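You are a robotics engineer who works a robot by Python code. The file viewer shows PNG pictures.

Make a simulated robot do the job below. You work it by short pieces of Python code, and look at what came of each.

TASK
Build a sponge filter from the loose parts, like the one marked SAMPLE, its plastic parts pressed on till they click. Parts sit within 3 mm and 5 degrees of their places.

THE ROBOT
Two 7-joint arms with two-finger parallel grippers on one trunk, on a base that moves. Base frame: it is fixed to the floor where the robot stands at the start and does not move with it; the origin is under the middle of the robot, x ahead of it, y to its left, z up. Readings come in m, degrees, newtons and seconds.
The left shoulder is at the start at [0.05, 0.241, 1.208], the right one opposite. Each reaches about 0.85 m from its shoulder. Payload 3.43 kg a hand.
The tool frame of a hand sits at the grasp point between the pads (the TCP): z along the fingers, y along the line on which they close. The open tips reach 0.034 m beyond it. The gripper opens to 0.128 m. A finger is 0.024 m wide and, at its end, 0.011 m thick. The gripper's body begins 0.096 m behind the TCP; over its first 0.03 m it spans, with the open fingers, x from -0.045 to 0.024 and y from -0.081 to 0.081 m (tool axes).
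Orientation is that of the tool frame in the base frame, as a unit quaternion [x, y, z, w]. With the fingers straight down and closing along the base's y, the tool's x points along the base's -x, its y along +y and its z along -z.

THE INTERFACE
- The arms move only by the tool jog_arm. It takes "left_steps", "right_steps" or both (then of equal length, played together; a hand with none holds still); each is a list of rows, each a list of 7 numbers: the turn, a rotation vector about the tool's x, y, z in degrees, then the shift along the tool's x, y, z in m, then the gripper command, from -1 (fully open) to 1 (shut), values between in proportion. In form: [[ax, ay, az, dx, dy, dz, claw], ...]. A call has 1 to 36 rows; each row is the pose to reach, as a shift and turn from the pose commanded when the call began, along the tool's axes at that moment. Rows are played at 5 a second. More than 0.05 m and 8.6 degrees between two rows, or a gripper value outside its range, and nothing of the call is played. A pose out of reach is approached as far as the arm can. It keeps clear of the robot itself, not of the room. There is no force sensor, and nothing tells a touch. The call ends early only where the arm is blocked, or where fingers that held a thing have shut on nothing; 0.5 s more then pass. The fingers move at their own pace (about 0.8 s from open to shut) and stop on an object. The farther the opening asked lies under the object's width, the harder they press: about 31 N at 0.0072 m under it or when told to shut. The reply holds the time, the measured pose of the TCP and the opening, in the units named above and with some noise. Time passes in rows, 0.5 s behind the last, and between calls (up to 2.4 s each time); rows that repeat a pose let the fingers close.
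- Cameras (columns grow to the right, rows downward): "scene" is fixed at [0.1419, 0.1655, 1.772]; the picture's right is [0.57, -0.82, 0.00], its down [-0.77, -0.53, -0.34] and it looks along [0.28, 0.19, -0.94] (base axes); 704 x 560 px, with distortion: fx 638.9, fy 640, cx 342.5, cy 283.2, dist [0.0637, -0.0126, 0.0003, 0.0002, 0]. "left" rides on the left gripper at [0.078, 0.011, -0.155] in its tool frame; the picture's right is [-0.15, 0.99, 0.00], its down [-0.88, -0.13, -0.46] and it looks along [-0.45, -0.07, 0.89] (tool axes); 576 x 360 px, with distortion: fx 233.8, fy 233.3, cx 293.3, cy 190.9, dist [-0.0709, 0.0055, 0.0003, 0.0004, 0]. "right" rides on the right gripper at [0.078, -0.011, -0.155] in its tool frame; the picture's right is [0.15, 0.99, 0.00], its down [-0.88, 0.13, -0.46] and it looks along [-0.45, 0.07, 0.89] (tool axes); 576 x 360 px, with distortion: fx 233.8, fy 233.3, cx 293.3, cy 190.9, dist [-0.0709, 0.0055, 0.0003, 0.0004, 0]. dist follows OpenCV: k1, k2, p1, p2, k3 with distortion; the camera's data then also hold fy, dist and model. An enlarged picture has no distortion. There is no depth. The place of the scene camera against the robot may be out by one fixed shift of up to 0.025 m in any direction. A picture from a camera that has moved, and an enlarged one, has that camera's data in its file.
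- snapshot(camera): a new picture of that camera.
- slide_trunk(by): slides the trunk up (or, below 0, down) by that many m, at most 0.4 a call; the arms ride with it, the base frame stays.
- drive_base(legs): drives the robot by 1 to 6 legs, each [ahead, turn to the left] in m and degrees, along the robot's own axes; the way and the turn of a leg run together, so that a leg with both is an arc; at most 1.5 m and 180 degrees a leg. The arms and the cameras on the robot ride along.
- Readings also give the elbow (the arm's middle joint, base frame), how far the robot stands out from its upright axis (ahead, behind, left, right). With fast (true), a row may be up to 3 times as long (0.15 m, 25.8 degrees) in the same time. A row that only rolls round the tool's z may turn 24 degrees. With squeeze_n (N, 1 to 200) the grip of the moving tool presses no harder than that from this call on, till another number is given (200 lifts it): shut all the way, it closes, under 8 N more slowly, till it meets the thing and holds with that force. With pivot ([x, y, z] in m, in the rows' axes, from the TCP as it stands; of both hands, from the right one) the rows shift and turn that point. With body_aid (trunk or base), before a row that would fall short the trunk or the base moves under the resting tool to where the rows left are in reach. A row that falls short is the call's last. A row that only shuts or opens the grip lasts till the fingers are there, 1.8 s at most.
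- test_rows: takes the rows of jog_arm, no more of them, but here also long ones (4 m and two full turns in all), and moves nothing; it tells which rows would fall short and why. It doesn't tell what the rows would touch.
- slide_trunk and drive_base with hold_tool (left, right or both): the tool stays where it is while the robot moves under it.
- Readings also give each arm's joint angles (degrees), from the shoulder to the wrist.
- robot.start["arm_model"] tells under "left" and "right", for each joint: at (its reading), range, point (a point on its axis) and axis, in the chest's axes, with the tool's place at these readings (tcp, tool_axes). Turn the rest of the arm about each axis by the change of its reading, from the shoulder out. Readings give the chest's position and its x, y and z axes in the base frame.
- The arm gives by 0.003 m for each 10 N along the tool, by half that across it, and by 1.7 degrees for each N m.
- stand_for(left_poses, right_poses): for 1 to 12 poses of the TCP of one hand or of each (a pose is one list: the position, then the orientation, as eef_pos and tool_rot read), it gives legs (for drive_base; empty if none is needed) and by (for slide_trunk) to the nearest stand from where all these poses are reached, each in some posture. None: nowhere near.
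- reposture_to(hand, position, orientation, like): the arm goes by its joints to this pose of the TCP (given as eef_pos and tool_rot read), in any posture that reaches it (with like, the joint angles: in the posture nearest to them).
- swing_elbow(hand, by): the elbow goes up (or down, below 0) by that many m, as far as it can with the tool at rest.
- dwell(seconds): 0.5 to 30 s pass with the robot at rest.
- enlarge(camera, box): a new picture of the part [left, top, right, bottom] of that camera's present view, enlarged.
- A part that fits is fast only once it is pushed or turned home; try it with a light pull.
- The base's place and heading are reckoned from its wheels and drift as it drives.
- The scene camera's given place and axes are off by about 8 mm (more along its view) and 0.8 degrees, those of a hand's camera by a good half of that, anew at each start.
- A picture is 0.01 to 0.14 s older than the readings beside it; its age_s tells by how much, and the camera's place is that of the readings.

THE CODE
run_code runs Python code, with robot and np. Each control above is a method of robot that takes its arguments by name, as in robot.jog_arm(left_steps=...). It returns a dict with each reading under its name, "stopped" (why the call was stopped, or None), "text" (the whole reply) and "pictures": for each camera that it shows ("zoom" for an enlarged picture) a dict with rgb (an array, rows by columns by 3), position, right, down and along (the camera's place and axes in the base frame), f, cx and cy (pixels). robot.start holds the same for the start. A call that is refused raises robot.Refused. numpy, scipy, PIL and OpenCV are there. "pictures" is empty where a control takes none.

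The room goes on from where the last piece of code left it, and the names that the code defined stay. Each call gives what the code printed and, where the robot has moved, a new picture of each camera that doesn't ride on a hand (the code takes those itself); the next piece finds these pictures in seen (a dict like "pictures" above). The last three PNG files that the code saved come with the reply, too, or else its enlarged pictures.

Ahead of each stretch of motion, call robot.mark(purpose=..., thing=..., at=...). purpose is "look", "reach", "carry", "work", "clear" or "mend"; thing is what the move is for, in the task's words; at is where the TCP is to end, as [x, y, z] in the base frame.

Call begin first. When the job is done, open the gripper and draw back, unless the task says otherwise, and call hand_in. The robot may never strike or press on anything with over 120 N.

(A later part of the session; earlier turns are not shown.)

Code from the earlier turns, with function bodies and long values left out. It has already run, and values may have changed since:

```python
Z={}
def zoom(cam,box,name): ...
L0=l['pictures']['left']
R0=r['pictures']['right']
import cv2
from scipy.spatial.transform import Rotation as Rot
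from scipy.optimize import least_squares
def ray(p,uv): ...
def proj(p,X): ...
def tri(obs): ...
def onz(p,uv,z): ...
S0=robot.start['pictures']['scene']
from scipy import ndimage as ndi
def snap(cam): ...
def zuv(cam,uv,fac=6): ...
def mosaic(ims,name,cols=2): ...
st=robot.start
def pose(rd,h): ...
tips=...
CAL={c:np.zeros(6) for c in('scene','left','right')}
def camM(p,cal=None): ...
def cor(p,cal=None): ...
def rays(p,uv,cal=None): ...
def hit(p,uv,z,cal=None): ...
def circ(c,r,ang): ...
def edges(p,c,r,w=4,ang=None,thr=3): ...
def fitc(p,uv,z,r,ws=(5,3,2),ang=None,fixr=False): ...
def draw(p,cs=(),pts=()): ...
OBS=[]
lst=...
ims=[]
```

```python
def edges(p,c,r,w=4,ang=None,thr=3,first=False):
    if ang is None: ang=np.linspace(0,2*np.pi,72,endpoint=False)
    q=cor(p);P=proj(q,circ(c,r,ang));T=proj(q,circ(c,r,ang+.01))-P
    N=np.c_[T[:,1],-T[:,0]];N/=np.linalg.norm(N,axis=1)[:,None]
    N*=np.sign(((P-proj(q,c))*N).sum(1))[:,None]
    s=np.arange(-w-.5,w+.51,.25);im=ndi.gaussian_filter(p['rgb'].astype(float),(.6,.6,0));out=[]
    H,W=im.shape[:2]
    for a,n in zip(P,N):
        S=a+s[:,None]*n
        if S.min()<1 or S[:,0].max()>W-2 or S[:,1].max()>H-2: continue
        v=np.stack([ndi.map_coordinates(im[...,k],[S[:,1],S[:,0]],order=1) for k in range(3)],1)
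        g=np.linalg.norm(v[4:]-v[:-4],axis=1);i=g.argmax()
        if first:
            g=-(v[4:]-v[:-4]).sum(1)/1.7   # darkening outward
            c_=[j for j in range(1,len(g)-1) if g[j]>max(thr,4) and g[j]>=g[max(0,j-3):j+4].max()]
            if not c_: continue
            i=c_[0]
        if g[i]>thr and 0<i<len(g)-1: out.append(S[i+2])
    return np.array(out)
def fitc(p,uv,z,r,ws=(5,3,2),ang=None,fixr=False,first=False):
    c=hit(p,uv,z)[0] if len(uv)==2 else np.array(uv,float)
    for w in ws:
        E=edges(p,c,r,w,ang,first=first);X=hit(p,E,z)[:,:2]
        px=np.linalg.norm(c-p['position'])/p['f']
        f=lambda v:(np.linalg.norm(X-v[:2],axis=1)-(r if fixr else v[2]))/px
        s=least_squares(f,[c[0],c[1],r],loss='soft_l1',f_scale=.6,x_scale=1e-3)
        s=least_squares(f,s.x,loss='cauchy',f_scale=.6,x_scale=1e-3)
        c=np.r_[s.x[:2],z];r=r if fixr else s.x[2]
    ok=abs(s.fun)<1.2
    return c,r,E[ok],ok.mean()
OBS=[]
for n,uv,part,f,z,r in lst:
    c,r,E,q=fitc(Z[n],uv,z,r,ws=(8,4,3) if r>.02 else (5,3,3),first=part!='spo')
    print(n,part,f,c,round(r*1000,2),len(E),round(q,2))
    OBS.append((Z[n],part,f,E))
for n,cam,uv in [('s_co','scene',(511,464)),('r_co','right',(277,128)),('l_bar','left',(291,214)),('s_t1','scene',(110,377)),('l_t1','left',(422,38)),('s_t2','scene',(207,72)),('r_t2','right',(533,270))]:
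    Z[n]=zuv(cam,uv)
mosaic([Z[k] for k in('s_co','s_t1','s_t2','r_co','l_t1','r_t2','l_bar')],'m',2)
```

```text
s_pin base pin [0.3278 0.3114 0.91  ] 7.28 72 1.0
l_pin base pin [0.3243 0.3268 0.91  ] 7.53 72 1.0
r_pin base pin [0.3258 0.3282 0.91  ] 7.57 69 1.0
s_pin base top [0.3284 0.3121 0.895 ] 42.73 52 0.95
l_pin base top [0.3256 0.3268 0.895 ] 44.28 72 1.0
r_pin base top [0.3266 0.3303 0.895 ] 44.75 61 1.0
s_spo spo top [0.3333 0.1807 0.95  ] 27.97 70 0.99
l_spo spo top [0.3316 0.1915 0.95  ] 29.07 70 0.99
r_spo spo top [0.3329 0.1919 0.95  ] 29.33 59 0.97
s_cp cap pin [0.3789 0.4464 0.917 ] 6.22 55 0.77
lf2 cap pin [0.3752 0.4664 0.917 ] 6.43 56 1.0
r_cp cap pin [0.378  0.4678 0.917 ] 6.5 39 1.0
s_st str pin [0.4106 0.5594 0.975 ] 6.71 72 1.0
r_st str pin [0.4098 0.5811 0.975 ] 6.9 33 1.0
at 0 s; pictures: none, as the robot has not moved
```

View /workdir/runs/start0/m.png

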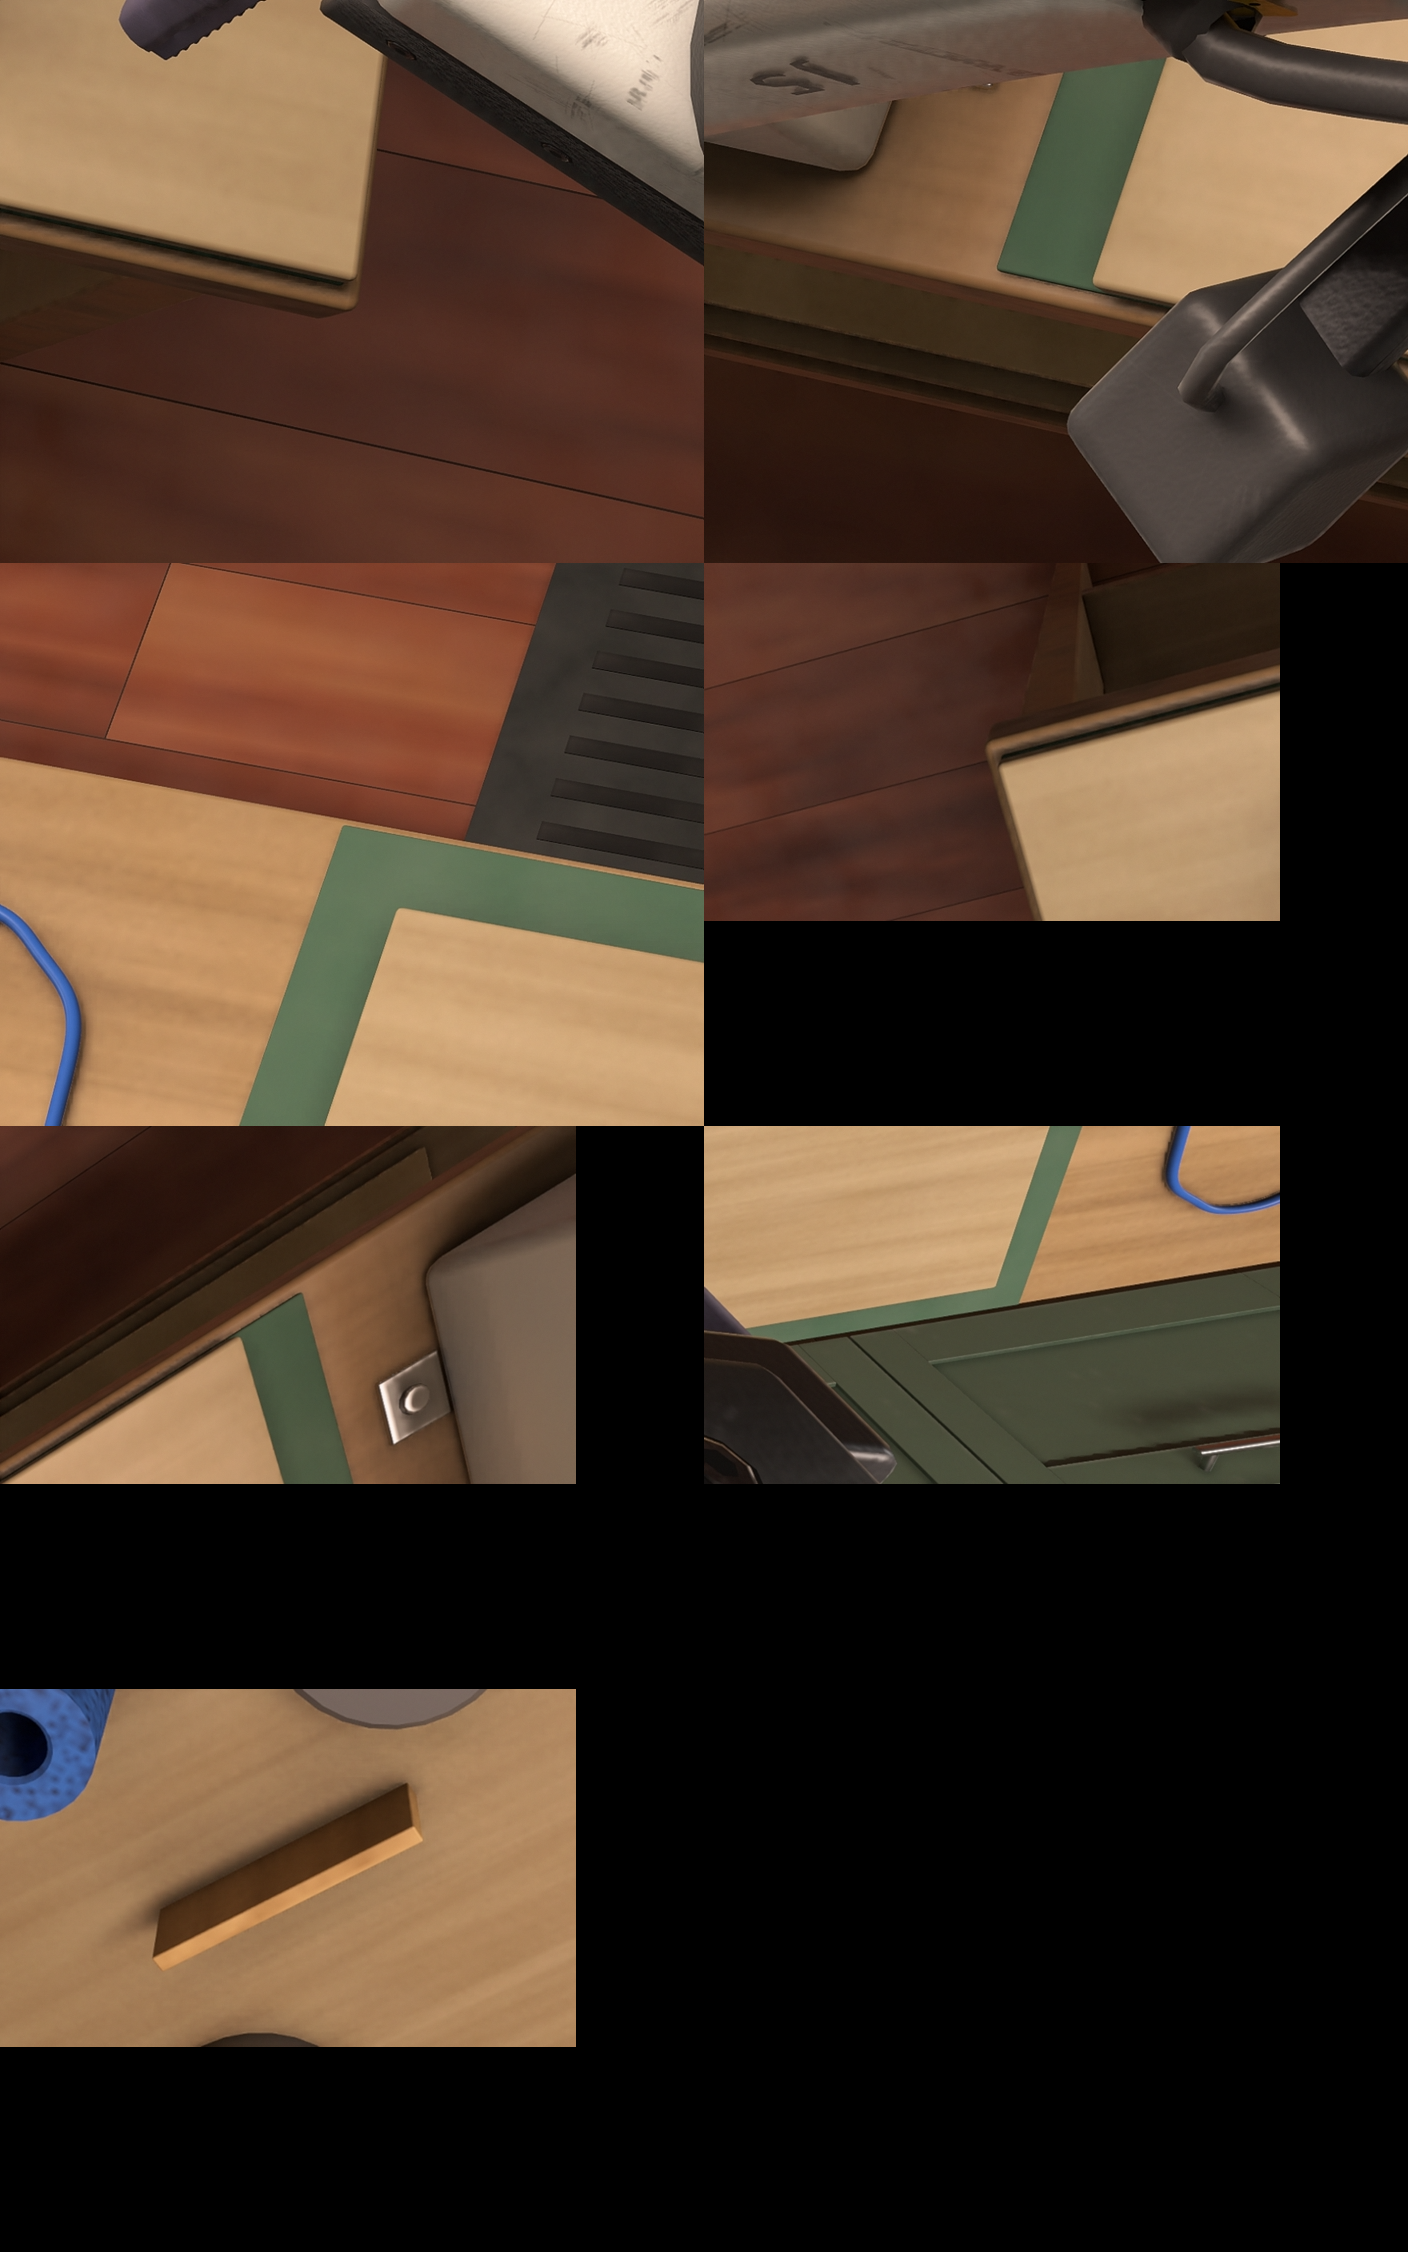

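```python
PTS=[('A','s_co',(356.5,279)),('A','r_co',(295,204)),('A','lf1',(144,155)),('B','s_t1',(388,284)),('B','l_t1',(241,210)),('C','s_t2',(398,344)),('C','r_t2',(292,161)),
('Bm','s_t1',(293,269)),('Bm','l_t1',(303,167)),('Cm','s_t2',(343,262)),('Cm','r_t2',(314,177)),
('b1','s_sign',(100,200)),('b1','l_bar',(423,151)),('b2','s_sign',(95,230)),('b2','l_bar',(414,137)),('b3','s_sign',(617,303)),('b3','l_bar',(163,282)),('b4','s_sign',(612,334)),('b4','l_bar',(152,269))]
lev={'A':'board','B':'board','C':'board','Bm':'mat','Cm':'mat','b1':'bar','b2':'bar','b3':'bar','b4':'bar'}
V={'z_board':.875,'z_mat':.87,'z_bar':.91,'tip_a':.012,'tip_b':.064,'tip_z':.034}
for k,n,uv in PTS:
    X=hit(Z[n],uv,V['z_'+lev[k]])[0];V['x_'+k],V['y_'+k]=X[:2]
for (n,uv,part,f,z,r) in lst:
    X=hit(Z[n],uv,z)[0];V['x_'+part],V['y_'+part]=X[:2];V[f'z_{part}_{f}']=z;V[f'r_{part}_{f}']=r
for c in CAL:
    for i in range(6):V[f'{c}{i}']=0.
def bundle(usetips=True,show=True):
    keys=list(V)
    def res(x):
        v=dict(zip(keys,x));cal={c:np.array([v[f'{c}{i}'] for i in range(6)]) for c in CAL};out=[]
        out+=[cal['scene']/np.r_[.015,.015,.018,[.009]*3]]+[cal[c]/np.r_[.003,.003,.004,[.006]*3] for c in('left','right')]
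        for k,n,uv in PTS:
            p=Z[n];out.append((proj(cor(p,cal[p['cam']]),np.array([v['x_'+k],v['y_'+k],v['z_'+lev[k]]]))[0]-uv)/1.2)
        for p,part,f,E in OBS:
            z=v[f'z_{part}_{f}'];X=hit(p,E,z,cal[p['cam']]);c=np.array([v['x_'+part],v['y_'+part],z])
            px=np.linalg.norm(c-p['position'])/p['f']
            out.append((np.linalg.norm(X-c,axis=1)-v[f'r_{part}_{f}'])/max(px,.0002)/2.)
        for h in tips:
            t,R=pose(st,h)
            if h=='left':t=np.array([.2051,.3120,1.2111])
            for n,uv,X in tips[h]:
                Y=np.sign(X)*[v['tip_a'],v['tip_b'],v['tip_z']]
                out.append((proj(cor(Z[n],cal[h]),t+R@Y)[0]-uv)/(3 if usetips else 300))
        out.append([(v['tip_a']-.012)/.001,(v['tip_b']-.0645)/.0015,(v['tip_z']-.034)/.002])
        return np.concatenate(out)
    s=least_squares(res,[V[k] for k in keys],x_scale=1e-3,loss='soft_l1')
    sd=np.sqrt(np.diag(np.linalg.pinv(s.jac.T@s.jac)))
    V.update(zip(keys,s.x))
    for c in CAL:CAL[c]=np.array([V[f'{c}{i}'] for i in range(6)])
    if show:
        print('cost',s.cost,len(s.fun))
        print('; '.join(f'{k} {1000*V[k]:.1f}±{1000*e:.1f}' for k,e in zip(keys,sd)))
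bundle(False);bundle(True)
```

```text
cost 14.07364057453352 927
z_board 877.2±8.5; z_mat 867.0±8.8; z_bar 913.1±7.9; tip_a 12.0±1.0; tip_b 64.5±1.5; tip_z 34.0±2.0; x_A 326.1±3.8; y_A 21.7±3.7; x_B 103.2±3.3; y_B 552.7±7.1; x_C 585.3±8.0; y_C 756.2±10.5; x_Bm 92.3±3.5; y_Bm 578.6±7.5; x_Cm 603.7±8.3; y_Cm 793.9±11.1; x_b1 413.7±4.9; y_b1 327.0±3.9; x_b2 407.0±4.8; y_b2 323.9±3.8; x_b3 460.5±5.5; y_b3 216.1±3.0; x_b4 453.5±5.4; y_b4 213.0±2.9; x_base 326.3±3.8; y_base 326.5±3.8; z_base_pin 909.8±7.8; r_base_pin 7.5±0.1; z_base_top 897.8±8.0; r_base_top 44.1±0.7; x_spo 332.9±3.7; y_spo 191.0±2.7; z_spo_top 950.2±7.1; r_spo_top 29.1±0.5; x_cap 379.4±4.6; y_cap 467.8±5.7; z_cap_pin 913.8±7.8; r_cap_pin 6.5±0.1; x_str 414.6±5.1; y_str 589.6±7.6; z_str_pin 966.3±7.0; r_str_pin 7.0±0.1; scene0 -11.8±3.5; scene1 -9.9±4.0; scene2 -30.5±7.9; scene3 -0.4±3.6; scene4 -1.3±3.7; scene5 -4.5±4.0; left0 -1.7±3.4; left1 -0.3±2.4; left2 -0.3±3.3; left3 -3.9±3.3; left4 3.2±3.0; left5 2.1±3.8; right0 1.2±3.2; right1 0.4±2.3; right2 2.4±3.3; right3 2.6±3.2; right4 -2.9±3.4; right5 1.6±3.9
cost 18.105527681039327 927
z_board 877.4±3.7; z_mat 867.4±3.9; z_bar 912.5±3.5; tip_a 12.0±0.3; tip_b 66.7±1.4; tip_z 33.1±2.1; x_A 324.9±1.7; y_A 25.5±0.7; x_B 105.5±2.0; y_B 554.9±1.8; x_C 586.1±2.4; y_C 754.9±2.8; x_Bm 94.9±2.1; y_Bm 580.6±1.9; x_Cm 604.4±2.6; y_Cm 792.3±3.0; x_b1 413.6±1.6; y_b1 328.8±0.8; x_b2 406.9±1.6; y_b2 325.7±0.9; x_b3 459.6±1.7; y_b3 218.1±0.7; x_b4 452.6±1.6; y_b4 215.1±0.7; x_base 326.6±1.6; y_base 328.7±0.7; z_base_pin 909.4±3.3; r_base_pin 7.5±0.0; z_base_top 897.4±3.3; r_base_top 43.9±0.1; x_spo 332.6±1.5; y_spo 193.7±0.4; z_spo_top 949.6±3.3; r_spo_top 28.9±0.1; x_cap 380.1±1.7; y_cap 469.0±1.2; z_cap_pin 913.4±3.4; r_cap_pin 6.5±0.1; x_str 415.7±1.8; y_str 589.9±1.6;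 z_str_pin 965.8±3.4; r_str_pin 7.0±0.1; scene0 -12.8±2.6; scene1 -11.1±2.7; scene2 -25.0±4.4; scene3 -0.8±3.3; scene4 -1.7±2.9; scene5 0.3±2.0; left0 1.5±0.6; left1 0.7±1.0; left2 2.3±3.8; left3 -1.0±2.6; left4 1.0±2.2; left5 6.3±1.9; right0 4.9±0.5; right1 -0.9±1.1; right2 5.0±3.8; right3 2.3±3.0; right4 -3.9±2.1; right5 6.0±2.1
at 0 s; pictures: none, as the robot has not moved
```

```python
zb=V['z_board']
def xy(k):return np.array([V['x_'+k],V['y_'+k]])
def fitzr(p,c2,z,r,ws=(5,3,2),ang=None,first=False,fixr=False):
    for w in ws:
        E=edges(p,np.r_[c2,z],r,w,ang,first=first);px=np.linalg.norm(np.r_[c2,z]-p['position'])/p['f']
        f=lambda v:(np.linalg.norm(hit(p,E,v[0])[:,:2]-c2,axis=1)-(r if fixr else v[1]))/px
        s=least_squares(f,[z,r],loss='soft_l1',f_scale=.6,x_scale=1e-3);s=least_squares(f,s.x,loss='cauchy',f_scale=.6,x_scale=1e-3)
        z=s.x[0];r=r if fixr else s.x[1]
    ok=abs(s.fun)<1.2
    return z,r,E[ok],ok.mean()
def near(p,c2,half=75,n=40,flip=False):
    d=p['position'][:2]-np.array(c2)[:2];return np.arctan2(d[1],d[0])+(np.pi if flip else 0)+np.radians(np.linspace(-half,half,n))
def axz(p,uv,c2):
    o,d=rays(p,uv);d=d[0];t=(np.array(c2)-o[:2])@d[:2]/(d[:2]@d[:2]);X=o+t*d;return X[2],np.linalg.norm(X[:2]-c2)
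c,r,E,q=fitc(Z['s_samp'],(327,322),V['z_base_top'],.044,ws=(10,5,3),first=True);print('sample',c,r,len(E));cs=c[:2]
print('sponge top',axz(Z['s_samp'],(392,197),cs),'flange',axz(Z['s_tube'],(346,413),cs),'boss',axz(Z['s_tube'],(354,396),cs),'tube top',axz(Z['s_tube'],(460.5,172.5),cs),'pin',axz(Z['s_tube'],(365,368),cs))
ct=hit(Z['s_tube'],(253,277),zb)[0,:2];print('tube',ct,axz(Z['s_tube'],(333,78),ct),'peg',axz(Z['s_tube'],(264,251),ct))
print(fitc(Z['s_tube'],(333,78),axz(Z['s_tube'],(333,78),ct)[0],.0105)[:2])
prof={'str':[(0,12),(75,12),(76.4,10.5),(76.4,8.5),(87,8.5),(88.4,7)],'cap':[(0,20),(14,20),(14,13),(21,13),(22,12),(22,8),(36,6.5)],'spo':[(0,29),(72,29),(72,14.5),(70,12.5)]}
def pc(k,c2,z0=None):return [(np.r_[c2,(zb if z0 is None else z0)+h/1000],r/1000) for h,r in prof[k]]
def big(im,c,s=2,w=352,h=280):
    x0=int(np.clip(c[0]-w/2,0,im.shape[1]-w));y0=int(np.clip(c[1]-h/2,0,im.shape[0]-h))
    return cv2.resize(im[y0:y0+h,x0:x0+w],None,fx=s,fy=s,interpolation=cv2.INTER_CUBIC)
mosaic([big(draw(Z['s_st'],pc('str',xy('str'))),(350,290)),big(draw(Z['r_st'],pc('str',xy('str'))),(310,180)),big(draw(Z['s_cp'],pc('cap',xy('cap'))),(350,280)),big(draw(Z['r_cp'],pc('cap',xy('cap'))),(270,180)),draw(Z['s_spo'],pc('spo',xy('spo'))),draw(Z['s_samp'],pc('spo',cs,zb+.02)+pc('cap',cs,zb+.0964))],'m3')
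```

```text
sample [0.5718 0.2394 0.8974] 0.04385366715801193 47
sponge top (np.float64(0.9689443870013777), np.float64(0.0007067389191765223)) flange (np.float64(0.9863314268973041), np.float64(0.0006644600871940489)) boss (np.float64(0.9949301473184494), np.float64(0.0006706582162226356)) tube top (np.float64(1.0952884881397869), np.float64(0.000977382841532207)) pin (np.float64(1.0083789627391933), np.float64(0.0002552691874497203))
tube [0.6502 0.2862] (np.float64(0.976572677003807), np.float64(0.0004855062067757427)) peg (np.float64(0.8915178403976171), np.float64(0.00019703897847060493))
(array([0.6504, 0.2857, 0.9766]), np.float64(0.010512287594345332))
at 0 s; pictures: m3.png
```

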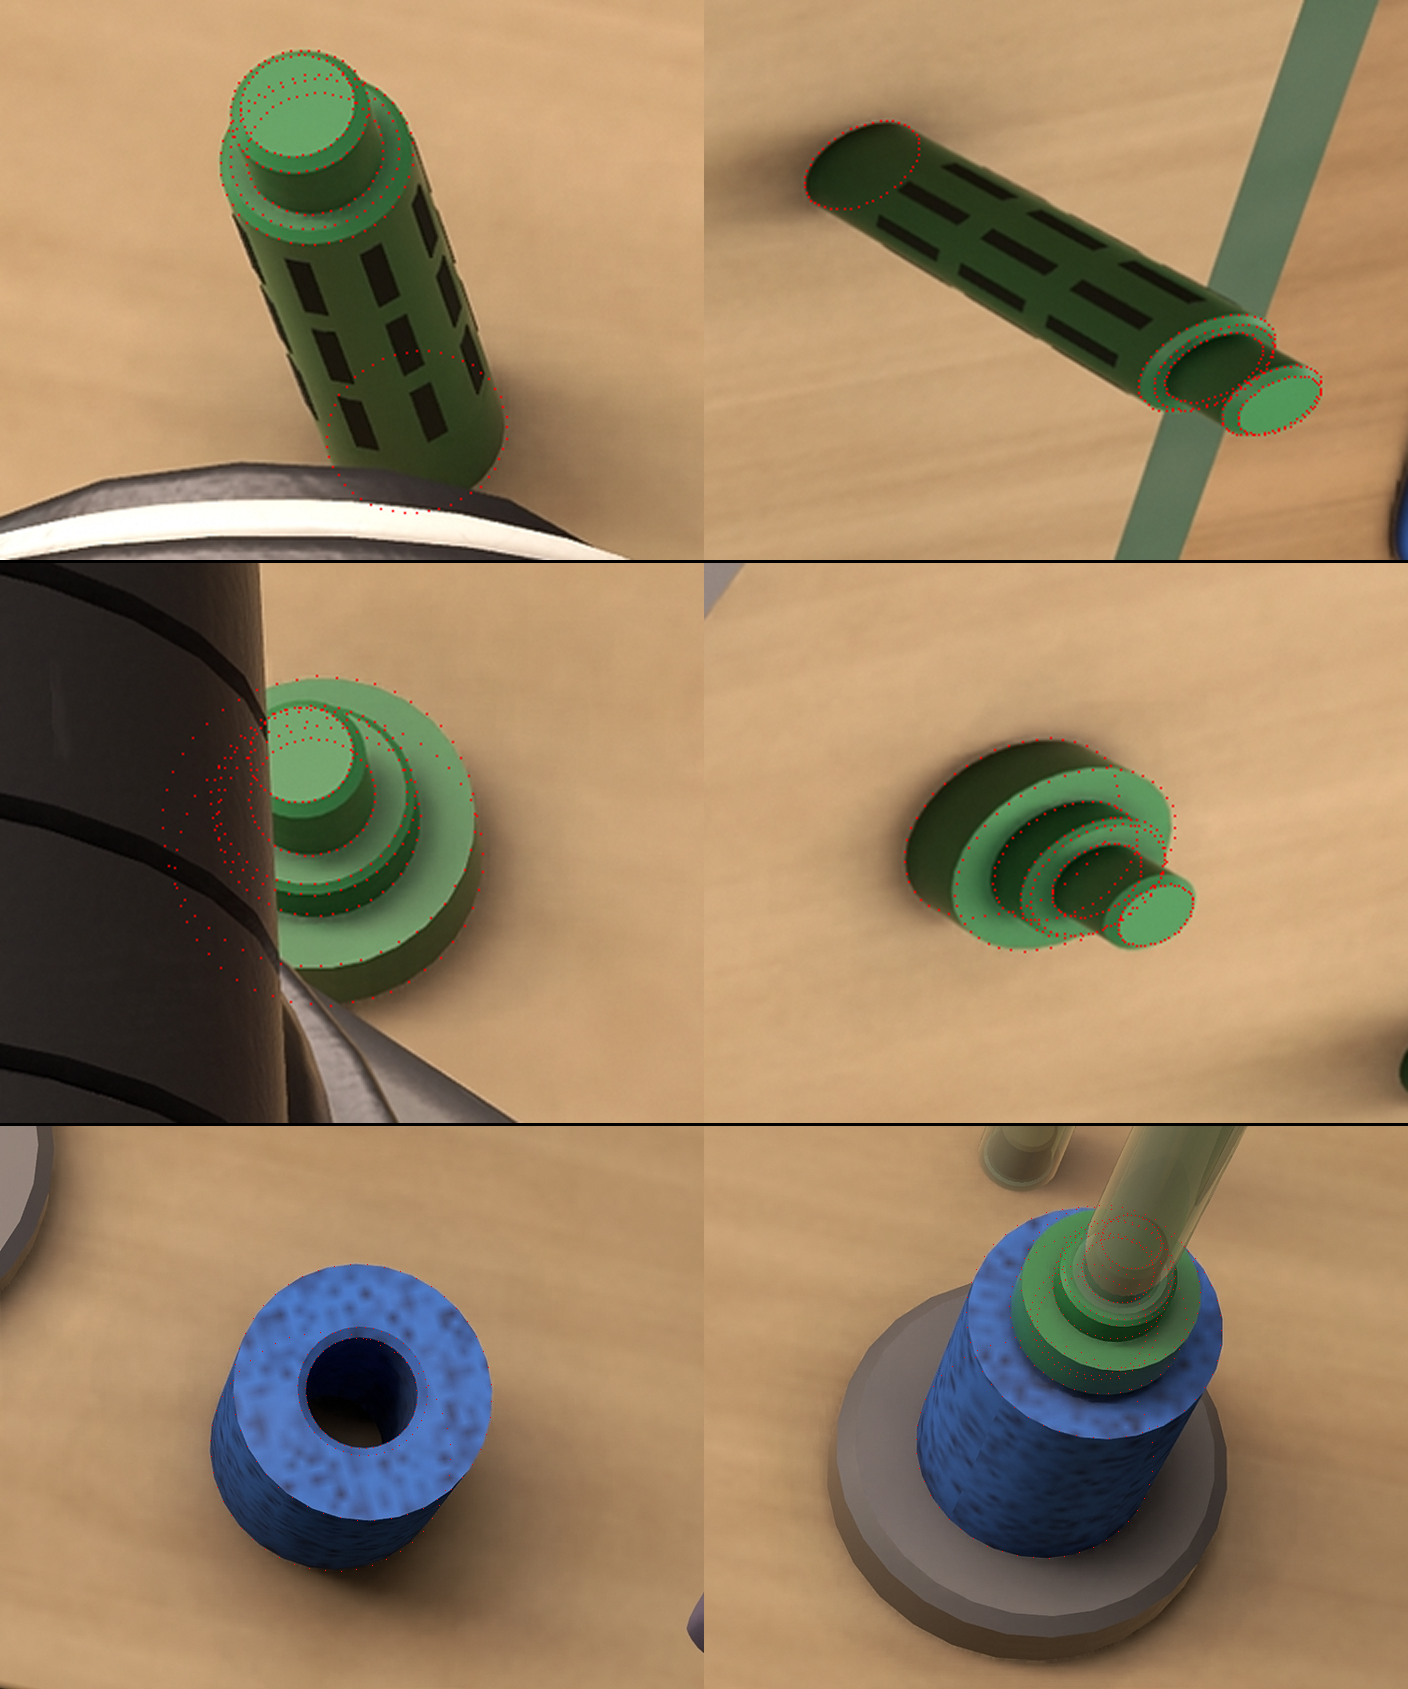

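```python
from scipy.spatial.transform import Slerp
RD=np.diag([-1.,1,-1])
def Ryaw(a):return Rot.from_euler('z',a,degrees=True).as_matrix()@RD
CMD={'left':[np.array([.2052,.3121,1.2111]),pose(st,'left')[1],-1.],'right':[np.array([.3009,.0473,1.1543]),pose(st,'right')[1],-1.]}
def claw(w):return float(np.clip(1-2*w/.128,-1,1))
def path(h,wps,R=None,g=None,step=.04,n=None,blend=.05,gspan=(0,.8)):
    p0,R0_,g0=CMD[h];P=[p0]+[np.array(w,float) for w in wps];D=[P[0]]
    for i in range(1,len(P)-1):
        a,b,c=P[i-1:i+2];la,lc=np.linalg.norm(a-b),np.linalg.norm(c-b)
        bl=blend[i-1] if hasattr(blend,'__len__') else blend
        u=b+(a-b)/la*min(bl,la*.5);v=b+(c-b)/lc*min(bl,lc*.5)
        D+=[(1-t)**2*u+2*t*(1-t)*b+t*t*v for t in np.linspace(0,1,20)]
    D=np.array(D+[P[-1]]);s=np.r_[0,np.cumsum(np.linalg.norm(np.diff(D,axis=0),axis=1)+1e-12)]
    R=R0_ if R is None else R;g=g0 if g is None else g
    an=np.degrees(Rot.from_matrix(R0_.T@R).magnitude())
    if n is None:n=int(max(3,np.ceil(1.34*s[-1]/step),np.ceil(1.34*an/7.5)))
    tt=np.linspace(0,1,401);vv=np.minimum(1,np.minimum(tt,1-tt)/.25);uu=np.r_[0,np.cumsum((vv[1:]+vv[:-1])/2)];uu/=uu[-1]
    U=np.interp(np.arange(1,n+1)/n,tt,uu);sl=Slerp([0,1],Rot.from_matrix([R0_,R]))
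    return [(np.array([np.interp(u*s[-1],s,D[:,k]) for k in range(3)]),sl(min(u,1)).as_matrix(),g0+(g-g0)*np.clip((u-gspan[0])/(gspan[1]-gspan[0]),0,1)) for u in U]
def rows(h,L):
    p0,R0_,_=CMD[h]
    return [[*map(float,Rot.from_matrix(R0_.T@R).as_rotvec(degrees=True)),*map(float,R0_.T@(p-p0)),float(g)] for p,R,g in L]
LOG=[];RDG=dict(st)
def go(left=None,right=None,**kw):
    global RDG
    a={h+'_steps':rows(h,L) for h,L in(('left',left),('right',right)) if L}
    r=robot.jog_arm(**a,**kw);RDG=r;LOG.append(r)
    print('t',r['time_s'],'stopped:',r['stopped'],'chest',r['chest position'],r['robot x, y, heading'])
    if r['stopped']:print(r['text'])
    for h,L in(('left',left),('right',right)):
        if L:
            CMD[h]=[L[-1][0].copy(),L[-1][1].copy(),L[-1][2]];t,R=pose(r,h)
            print(h,'pos',t,'err mm',1000*(t-CMD[h][0]),'rot err',Rot.from_matrix(R@CMD[h][1].T).as_rotvec(degrees=True),'w',r[h+'_width'],r[h+'_joint angles'],r[h+'_elbow'])
    return r
def test(h,poses):
    r=robot.test_rows(**{h+'_steps':rows(h,[(np.array(p),R,0) for p,R in poses])});print(r['text'])
B=xy('base')
test('left',[(np.r_[xy('str'),1.03],RD),(np.r_[xy('str'),.955],RD),(np.r_[xy('str'),1.03],RD),(np.r_[B,1.03],RD),(np.r_[B,.96],RD),(np.r_[B,1.06],RD),(np.r_[xy('cap'),1.06],RD),(np.r_[xy('cap'),.913],RD),(np.r_[xy('cap'),1.06],RD),(np.r_[B,1.06],RD),(np.r_[ct,1.1],RD),(np.r_[ct,.97],RD),(np.r_[ct,1.15],RD),(np.r_[B,1.15],RD),(np.r_[B,1.2],RD)])
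test('right',[(np.r_[xy('spo'),1.03],RD),(np.r_[xy('spo'),.94],RD),(np.r_[xy('spo'),1.08],RD),(np.r_[B,1.08],RD),(np.r_[B,.96],RD)])
test('right',[(np.r_[xy('spo'),1.03],Ryaw(40)),(np.r_[xy('spo'),.94],Ryaw(40)),(np.r_[xy('spo'),1.08],Ryaw(40)),(np.r_[B,1.08],Ryaw(40)),(np.r_[B,.96],Ryaw(40))])
```

```text
left hand would fall short: row 1, 2, 3, 4, 11, 12, 13, 14 (row 1: joint 7 at its end (1 is at the shoulder); short by 0.084 m and 0.0 degrees; another posture of the arm reaches the last pose; with body_aid the robot looks for a place from which the rows are in reach)
right hand would fall short: row 1, 2, 3, 4, 5 (row 1: the arm would meet the robot's body; short by 0.031 m and 0.0 degrees; no clear posture reaches the last pose from here; with body_aid the robot looks for a place from which the rows are in reach)
right hand would fall short: row 1, 2, 3, 4, 5 (row 1: the arm would meet the robot's body; short by 0.032 m and 6.0 degrees; no clear posture reaches the last pose from here; with body_aid the robot looks for a place from which the rows are in reach)
at 0 s; pictures: scene
```

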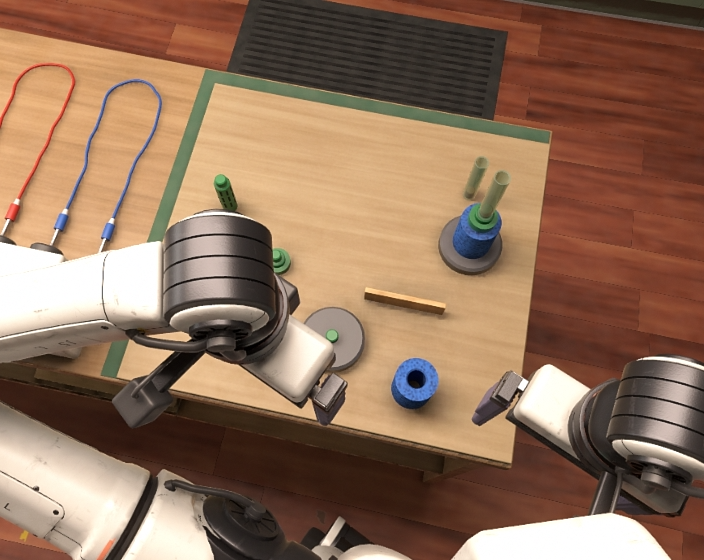

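```python
for a in (20,30,45,60):
    R=Ryaw(a);print(a)
    test('left',[(np.r_[xy('str'),1.03],R),(np.r_[xy('str'),.955],R),(np.r_[xy('str'),1.03],R),(np.r_[B,1.03],R),(np.r_[B,.96],R),(np.r_[B,1.06],R),(np.r_[xy('cap'),1.06],R),(np.r_[xy('cap'),.913],R),(np.r_[xy('cap'),1.06],R),(np.r_[B,1.06],R),(np.r_[ct,1.1],R),(np.r_[ct,.97],R),(np.r_[ct,1.13],R),(np.r_[B,1.13],R),(np.r_[B,1.18],R)])
for a in (0,20,45):
    R=Ryaw(a);print('spo',a)
    test('left',[(np.r_[B,1.03],R),(np.r_[xy('spo'),1.03],R),(np.r_[xy('spo'),.94],R),(np.r_[xy('spo'),1.06],R),(np.r_[B,1.06],R),(np.r_[ct,1.06],R),(np.r_[ct,.97],R)])
```

```text
20
left hand would fall short: row 11, 13 (row 11: the arm is stretched; short by 0.006 m and 0.0 degrees; another posture of the arm reaches the last pose; with body_aid the robot looks for a place from which the rows are in reach)
30
left hand would fall short: row 11, 13 (row 11: the arm is stretched; short by 0.006 m and 0.0 degrees; another posture of the arm reaches the last pose; with body_aid the robot looks for a place from which the rows are in reach)
45
left hand would fall short: row 11, 13 (row 11: the arm is stretched; short by 0.006 m and 0.0 degrees; another posture of the arm reaches the last pose; with body_aid the robot looks for a place from which the rows are in reach)
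60
left hand would fall short: row 11, 13 (row 11: the arm is stretched; short by 0.006 m and 0.0 degrees; another posture of the arm reaches the last pose; with body_aid the robot looks for a place from which the rows are in reach)
spo 0
left hand would fall short: row 6, 7 (row 6: joint 1, 2 at its end (1 is at the shoulder); short by 0.067 m and 0.0 degrees; another posture of the arm reaches the last pose; with body_aid the robot looks for a place from which the rows are in reach)
spo 20
left hand would fall short: row 6, 7 (row 6: joint 1, 2 at its end (1 is at the shoulder); short by 0.067 m and 0.0 degrees; another posture of the arm reaches the last pose; with body_aid the robot looks for a place from which the rows are in reach)
spo 45
left hand would fall short: row 6, 7 (row 6: joint 1, 2 at its end (1 is at the shoulder); short by 0.067 m and 0.0 degrees; another posture of the arm reaches the last pose; with body_aid the robot looks for a place from which the rows are in reach)
at 0 s; pictures: scene
```

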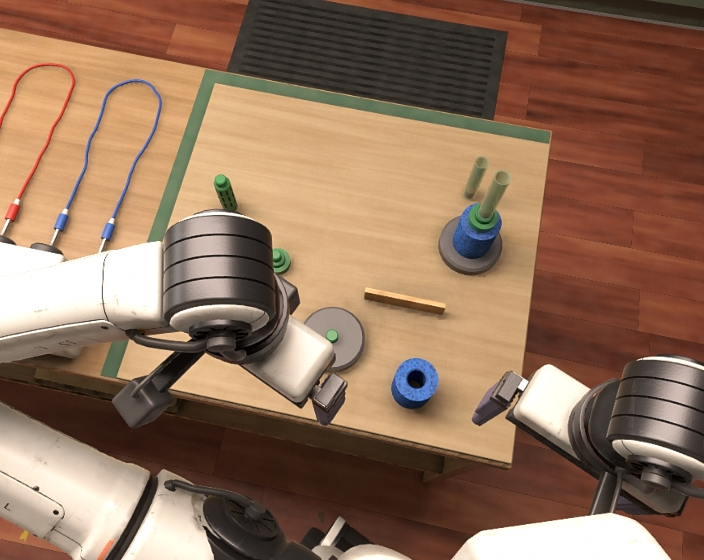

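```python
R25=Ryaw(25)
robot.mark(purpose='reach',thing='green strainer tube of the sponge filter',at=[*map(float,xy('str')),.953])
r=go(path('left',[np.r_[xy('str'),1.09],np.r_[xy('str'),1.015]],R=R25,g=claw(.06),step=.045,blend=.08))
L1=snap('left');t,R=pose(r,'left')
print('cam in tool',R.T@(L1['position']-t),R.T@L1['right'],R.T@L1['along'])
def zX(cam,X,fac=6):
    p=snap(cam);return zuv(cam,proj(cor(p),np.array(X))[0],fac)
Z['l1_st']=zX('left',np.r_[xy('str'),.93],4);Z['l1_cp']=zX('left',np.r_[xy('cap'),.9]);Z['l1_b']=zX('left',np.r_[B,.9],4)
mosaic([L1,draw(Z['l1_st'],pc('str',xy('str'))),draw(Z['l1_cp'],pc('cap',xy('cap'))),draw(Z['l1_b'],[(np.r_[B,V['z_base_top']],.044),(np.r_[B,V['z_base_pin']],.0075)])],'a1')
```

```text
t 3.1 stopped: None chest [0.0003, -0.0009, 1.2071] [0.0001, -0.0017, 0.3]
left pos [0.4158 0.5899 1.0145] err mm [ 0.0782 -0.0295 -0.5   ] rot err [-0.2238 -0.0496 -0.0419] w 0.0602 [-28.8, 112.7, 11.9, 75.4, -65.5, 77.9, -164.3] [0.1279, 0.527, 1.3042]
cam in tool [ 0.0781  0.012  -0.1568] [-0.1454  0.9893 -0.0027] [-0.4532 -0.0643  0.8891]
at 3 s; pictures: scene, a1.png
```

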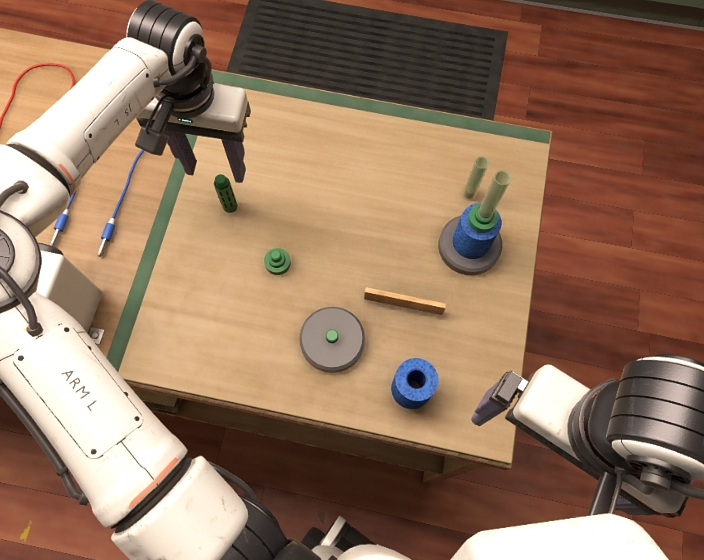

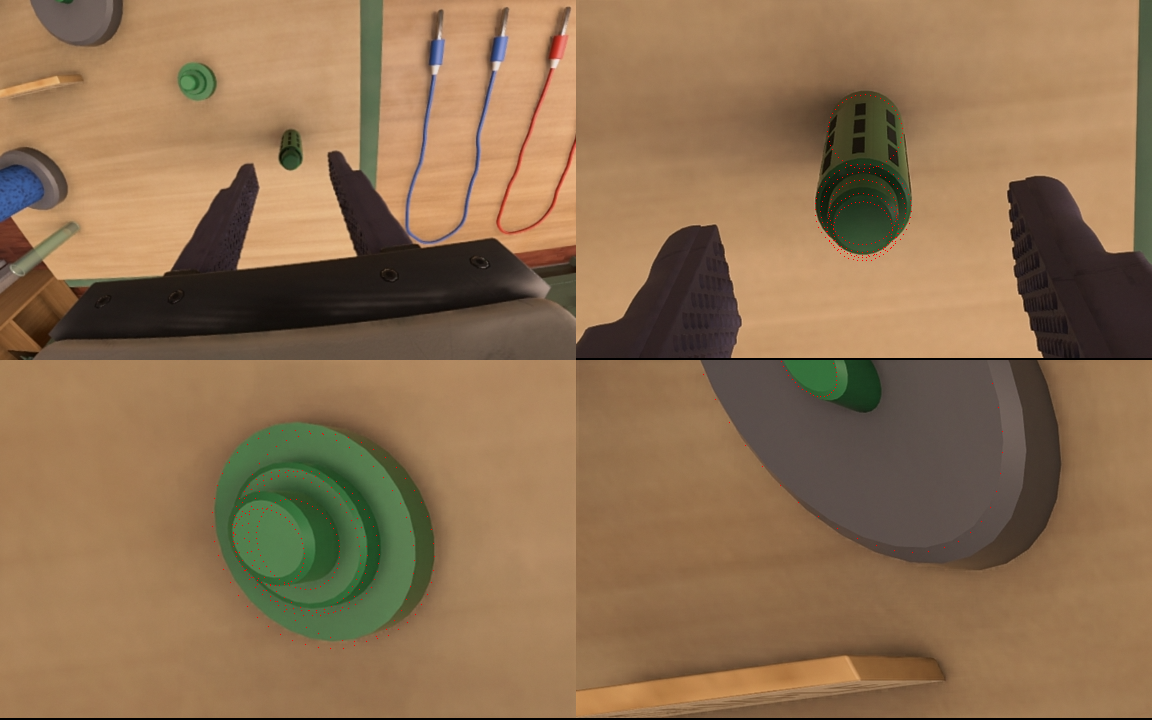

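```python
DEV={}
_camM=camM
def sid(p):return (p['cam'],)+tuple(np.round(p['position'],4))
def camM(p,cal=None):
    if p.get('done'):return np.array(p['position']),np.c_[p['right'],p['down'],p['along']]
    if cal is None:cal=CAL[p['cam']]+DEV.get(sid(p),0)
    return _camM(p,cal)
def bundle(show=True):
    sids=sorted({sid(o[0]) for o in OBS if o[0]['cam']!='scene'})
    keys=list(V);n=len(keys)
    def res(x):
        v=dict(zip(keys,x));cal={c:np.array([v[f'{c}{i}'] for i in range(6)]) for c in CAL};out=[]
        dv=dict(zip(sids,x[n:].reshape(-1,6)));C=lambda p:cal[p['cam']]+dv.get(sid(p),0)
        out+=[cal['scene']/np.r_[.015,.015,.018,[.009]*3]]+[cal[c]/np.r_[.003,.003,.004,[.006]*3] for c in('left','right')]
        out+=[d/np.r_[[.0006]*3,[.002]*3] for d in dv.values()]
        for k,nm,uv in PTS:
            p=Z[nm];out.append((proj(cor(p,C(p)),np.array([v['x_'+k],v['y_'+k],v['z_'+lev[k]]]))[0]-uv)/1.5)
        for p,part,f,E in OBS:
            z=v[f'z_{part}_{f}'] if f!='bot' else v['z_board'];X=hit(p,E,z,C(p));c=np.array([v['x_'+part],v['y_'+part],z])
            px=np.linalg.norm(c-p['position'])/p['f']
            out.append((np.linalg.norm(X-c,axis=1)-v[f'r_{part}_{f}'])/max(px,.0002)/2.)
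        for h in tips:
            t,R=pose(st,h)
            if h=='left':t=np.array([.2051,.3120,1.2111])
            e=np.array([v[f'te{h}{i}'] for i in range(3)]);out.append(e/.0005)
            for nm,uv,X in tips[h]:
                Y=np.sign(X)*[v['tip_a'],v['tip_b'],v['tip_z']]
                out.append((proj(cor(Z[nm],C(Z[nm])),t+e+R@Y)[0]-uv)/3)
        out.append([(v['tip_a']-.012)/.001,(v['tip_b']-.065)/.002,(v['tip_z']-.034)/.002])
        return np.concatenate(out)
    s=least_squares(res,np.r_[[V[k] for k in keys],np.concatenate([DEV.get(i,np.zeros(6)) for i in sids])],x_scale=1e-3,loss='soft_l1')
    sd=np.sqrt(np.diag(np.linalg.pinv(s.jac.T@s.jac)))
    V.update(zip(keys,s.x));DEV.update(zip(sids,s.x[n:].reshape(-1,6)))
    for c in CAL:CAL[c]=np.array([V[f'{c}{i}'] for i in range(6)])
    if show:
        print('cost',s.cost,len(s.fun))
        print('; '.join(f'{k} {1000*V[k]:.1f}±{1000*e:.1f}' for k,e in zip(keys,sd) if k[2:] not in lev))
        for i in sids:print(i[0],np.round(1000*DEV[i],1))
for h in tips:
    for i in range(3):V[f'te{h}{i}']=0.
V.update(z_cap_fl=zb+.014,r_cap_fl=.0197,r_str_bot=.012,r_cap_bot=.0197)
def add(p,part,f,ws=(8,4,3),first=False,ang=None,uv=None):
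    z=V[f'z_{part}_{f}'] if f!='bot' else V['z_board']
    c,r,E,q=fitc(p,np.r_[xy(part),z] if uv is None else uv,z,V[f'r_{part}_{f}'],ws=ws,first=first,ang=ang,fixr=ang is not None)
    print(p['cam'],part,f,c,round(1000*r,2),len(E));OBS.append((p,part,f,E));return draw(p,[],E)
Z['s_cp1']=zX('scene',np.r_[xy('cap'),.9]);Z['s_b1']=zX('scene',np.r_[B,.9])
ims=[add(Z['l1_st'],'str','pin',uv=(287,224),first=True,ws=(4,3,3)),add(Z['l1_st'],'str','bot',ang=near(L1,xy('str')))]
ims+=[add(Z['l1_cp'],'cap','pin',uv=(268,179),first=True,ws=(5,3,3)),add(Z['l1_cp'],'cap','fl',uv=(317,175),ws=(6,4,3))]
add(Z['s_cp1'],'cap','pin',first=True,ws=(3,3));add(Z['s_cp1'],'cap','fl',ws=(3,2));add(Z['r_cp'],'cap','fl',ws=(3,2));add(Z['r_st'],'str','bot',ang=near(R0,xy('str')),ws=(3,2))
add(Z['s_b1'],'base','top',first=True,ws=(3,3))
ims+=[add(Z['l1_b'],'base','top',ws=(8,5,3),ang=near(L1,B,100))]
Z['sign']=zuv('left',(45,88))
mosaic(ims+[Z['sign']],'a2')
bundle()
```

```text
left str pin [0.4142 0.5895 0.9658] 6.98 44
left str bot [0.4144 0.5897 0.8774] 12.0 39
left cap pin [0.3787 0.4688 0.9134] 6.5 68
left cap fl [0.3786 0.4693 0.8914] 19.88 70
scene cap pin [0.3802 0.4691 0.9134] 6.51 72
scene cap fl [0.3799 0.4689 0.8914] 19.99 72
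right cap fl [0.3799 0.4681 0.8914] 20.0 63
right str bot [0.416  0.5904 0.8774] 12.0 40
scene base top [0.3266 0.3287 0.8974] 43.9 72
left base top [0.3252 0.3288 0.8974] 43.91 22
code15:33: RuntimeWarning: invalid value encountered in sqrt
  sd=np.sqrt(np.diag(np.linalg.pinv(s.jac.T@s.jac)))
cost 22.63071166112348 1513
z_board 878.2±3.4; z_mat 868.3±3.8; z_bar 912.9±3.4; tip_a 12.1±0.3; tip_b 67.0±1.2; tip_z 33.4±1.9; x_base 325.5±1.4; y_base 328.2±0.6; z_base_pin 910.1±3.2; r_base_pin 7.5±0.0; z_base_top 898.1±3.2; r_base_top 43.8±0.1; x_spo 331.8±1.4; y_spo 193.5±0.5; z_spo_top 950.3±3.2; r_spo_top 28.9±0.1; x_cap 378.8±1.5; y_cap 468.4±0.7; z_cap_pin 914.1±3.2; r_cap_pin 6.5±0.0; x_str 414.2±1.6; y_str 589.1±1.0; z_str_pin 966.3±3.3; r_str_pin 7.0±0.1; scene0 -14.4±2.1; scene1 -12.7±2.2; scene2 -24.9±3.3; scene3 -3.4±2.4; scene4 -0.4±2.2; scene5 -1.2±1.7; left0 1.4±0.8; left1 0.7±1.1; left2 2.0±3.2; left3 -0.2±2.1; left4 0.1±2.0; left5 4.7±2.1; right0 4.8±0.9; right1 -0.4±1.2; right2 4.4±3.4; right3 3.5±2.9; right4 -3.4±2.7; right5 3.9±2.6; teleft0 -0.2±0.5; teleft1 -0.2±0.5; teleft2 -0.1±0.5; teright0 0.2±0.5; teright1 0.1±0.5; teright2 0.1±0.5; z_cap_fl 891.1±3.3; r_cap_fl 20.0±0.1; r_str_bot 11.9±0.2; r_cap_bot 38.6±nan
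left [ 0.1 -0.1  0.   0.1  0.1  0.2]
left [-0.   0.1  0.  -0.1 -0.1  0.2]
right [ 0.1 -0.   0.1  0.3 -0.3  0.4]
at 3 s; pictures: a2.png
```

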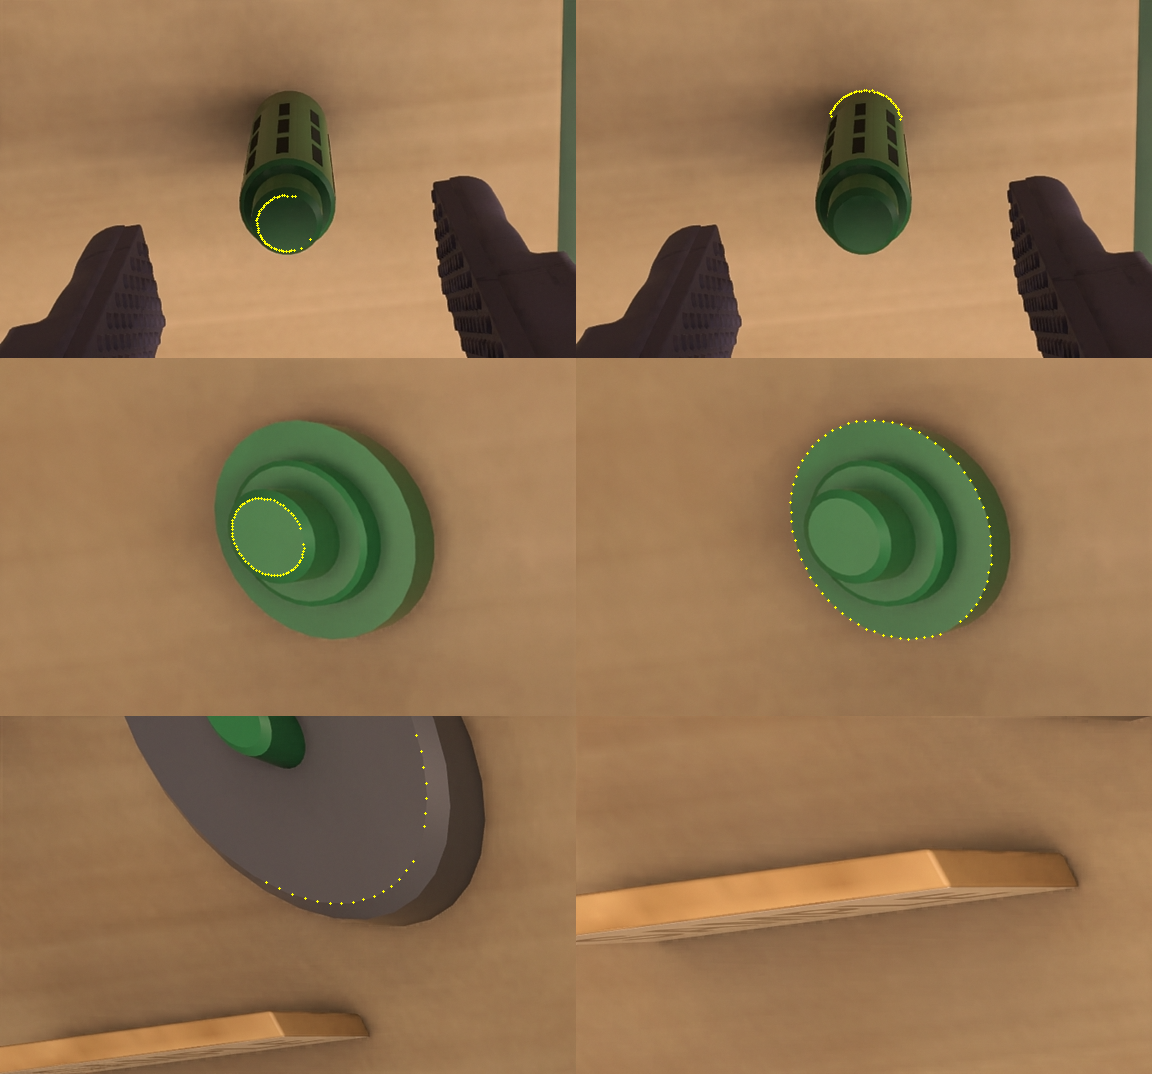

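```python
V.pop('r_cap_bot');zb=V['z_board'];B=xy('base')
def hold(L,g,n=1):return [(L[-1][0],L[-1][1],g)]*n
G=np.r_[xy('str'),zb+.074]
robot.mark(purpose='reach',thing='green strainer tube of the sponge filter',at=list(map(float,G)))
L=path('left',[G],g=claw(.044),step=.02);L+=hold(L,1.)
r=go(L)
L2=snap('left');t,R=pose(r,'left');print('cam in tool',R.T@(L2['position']-t))
Z['l2_st']=zX('left',np.r_[xy('str'),.935],3.2);Z['r2_st']=zX('right',np.r_[xy('str'),.925]);Z['s2_st']=zX('scene',np.r_[xy('str'),.925])
mosaic([L2]+[draw(Z[k],pc('str',xy('str'))) for k in('l2_st','r2_st','s2_st')],'a1')
```

```text
t 5.5 stopped: None chest [0.0006, -0.0011, 1.2071] [0.0001, -0.0017, 0.3]
left pos [0.4148 0.5909 0.9504] err mm [ 0.6304  1.7646 -1.8397] rot err [-0.2486  0.0623 -0.0419] w 0.0225 [-38.4, 111.5, 12.7, 75.8, -65.3, 68.9, -164.3] [0.1348, 0.5294, 1.2872]
cam in tool [ 0.0775  0.0113 -0.1552]
at 5 s; pictures: scene, a1.png
```

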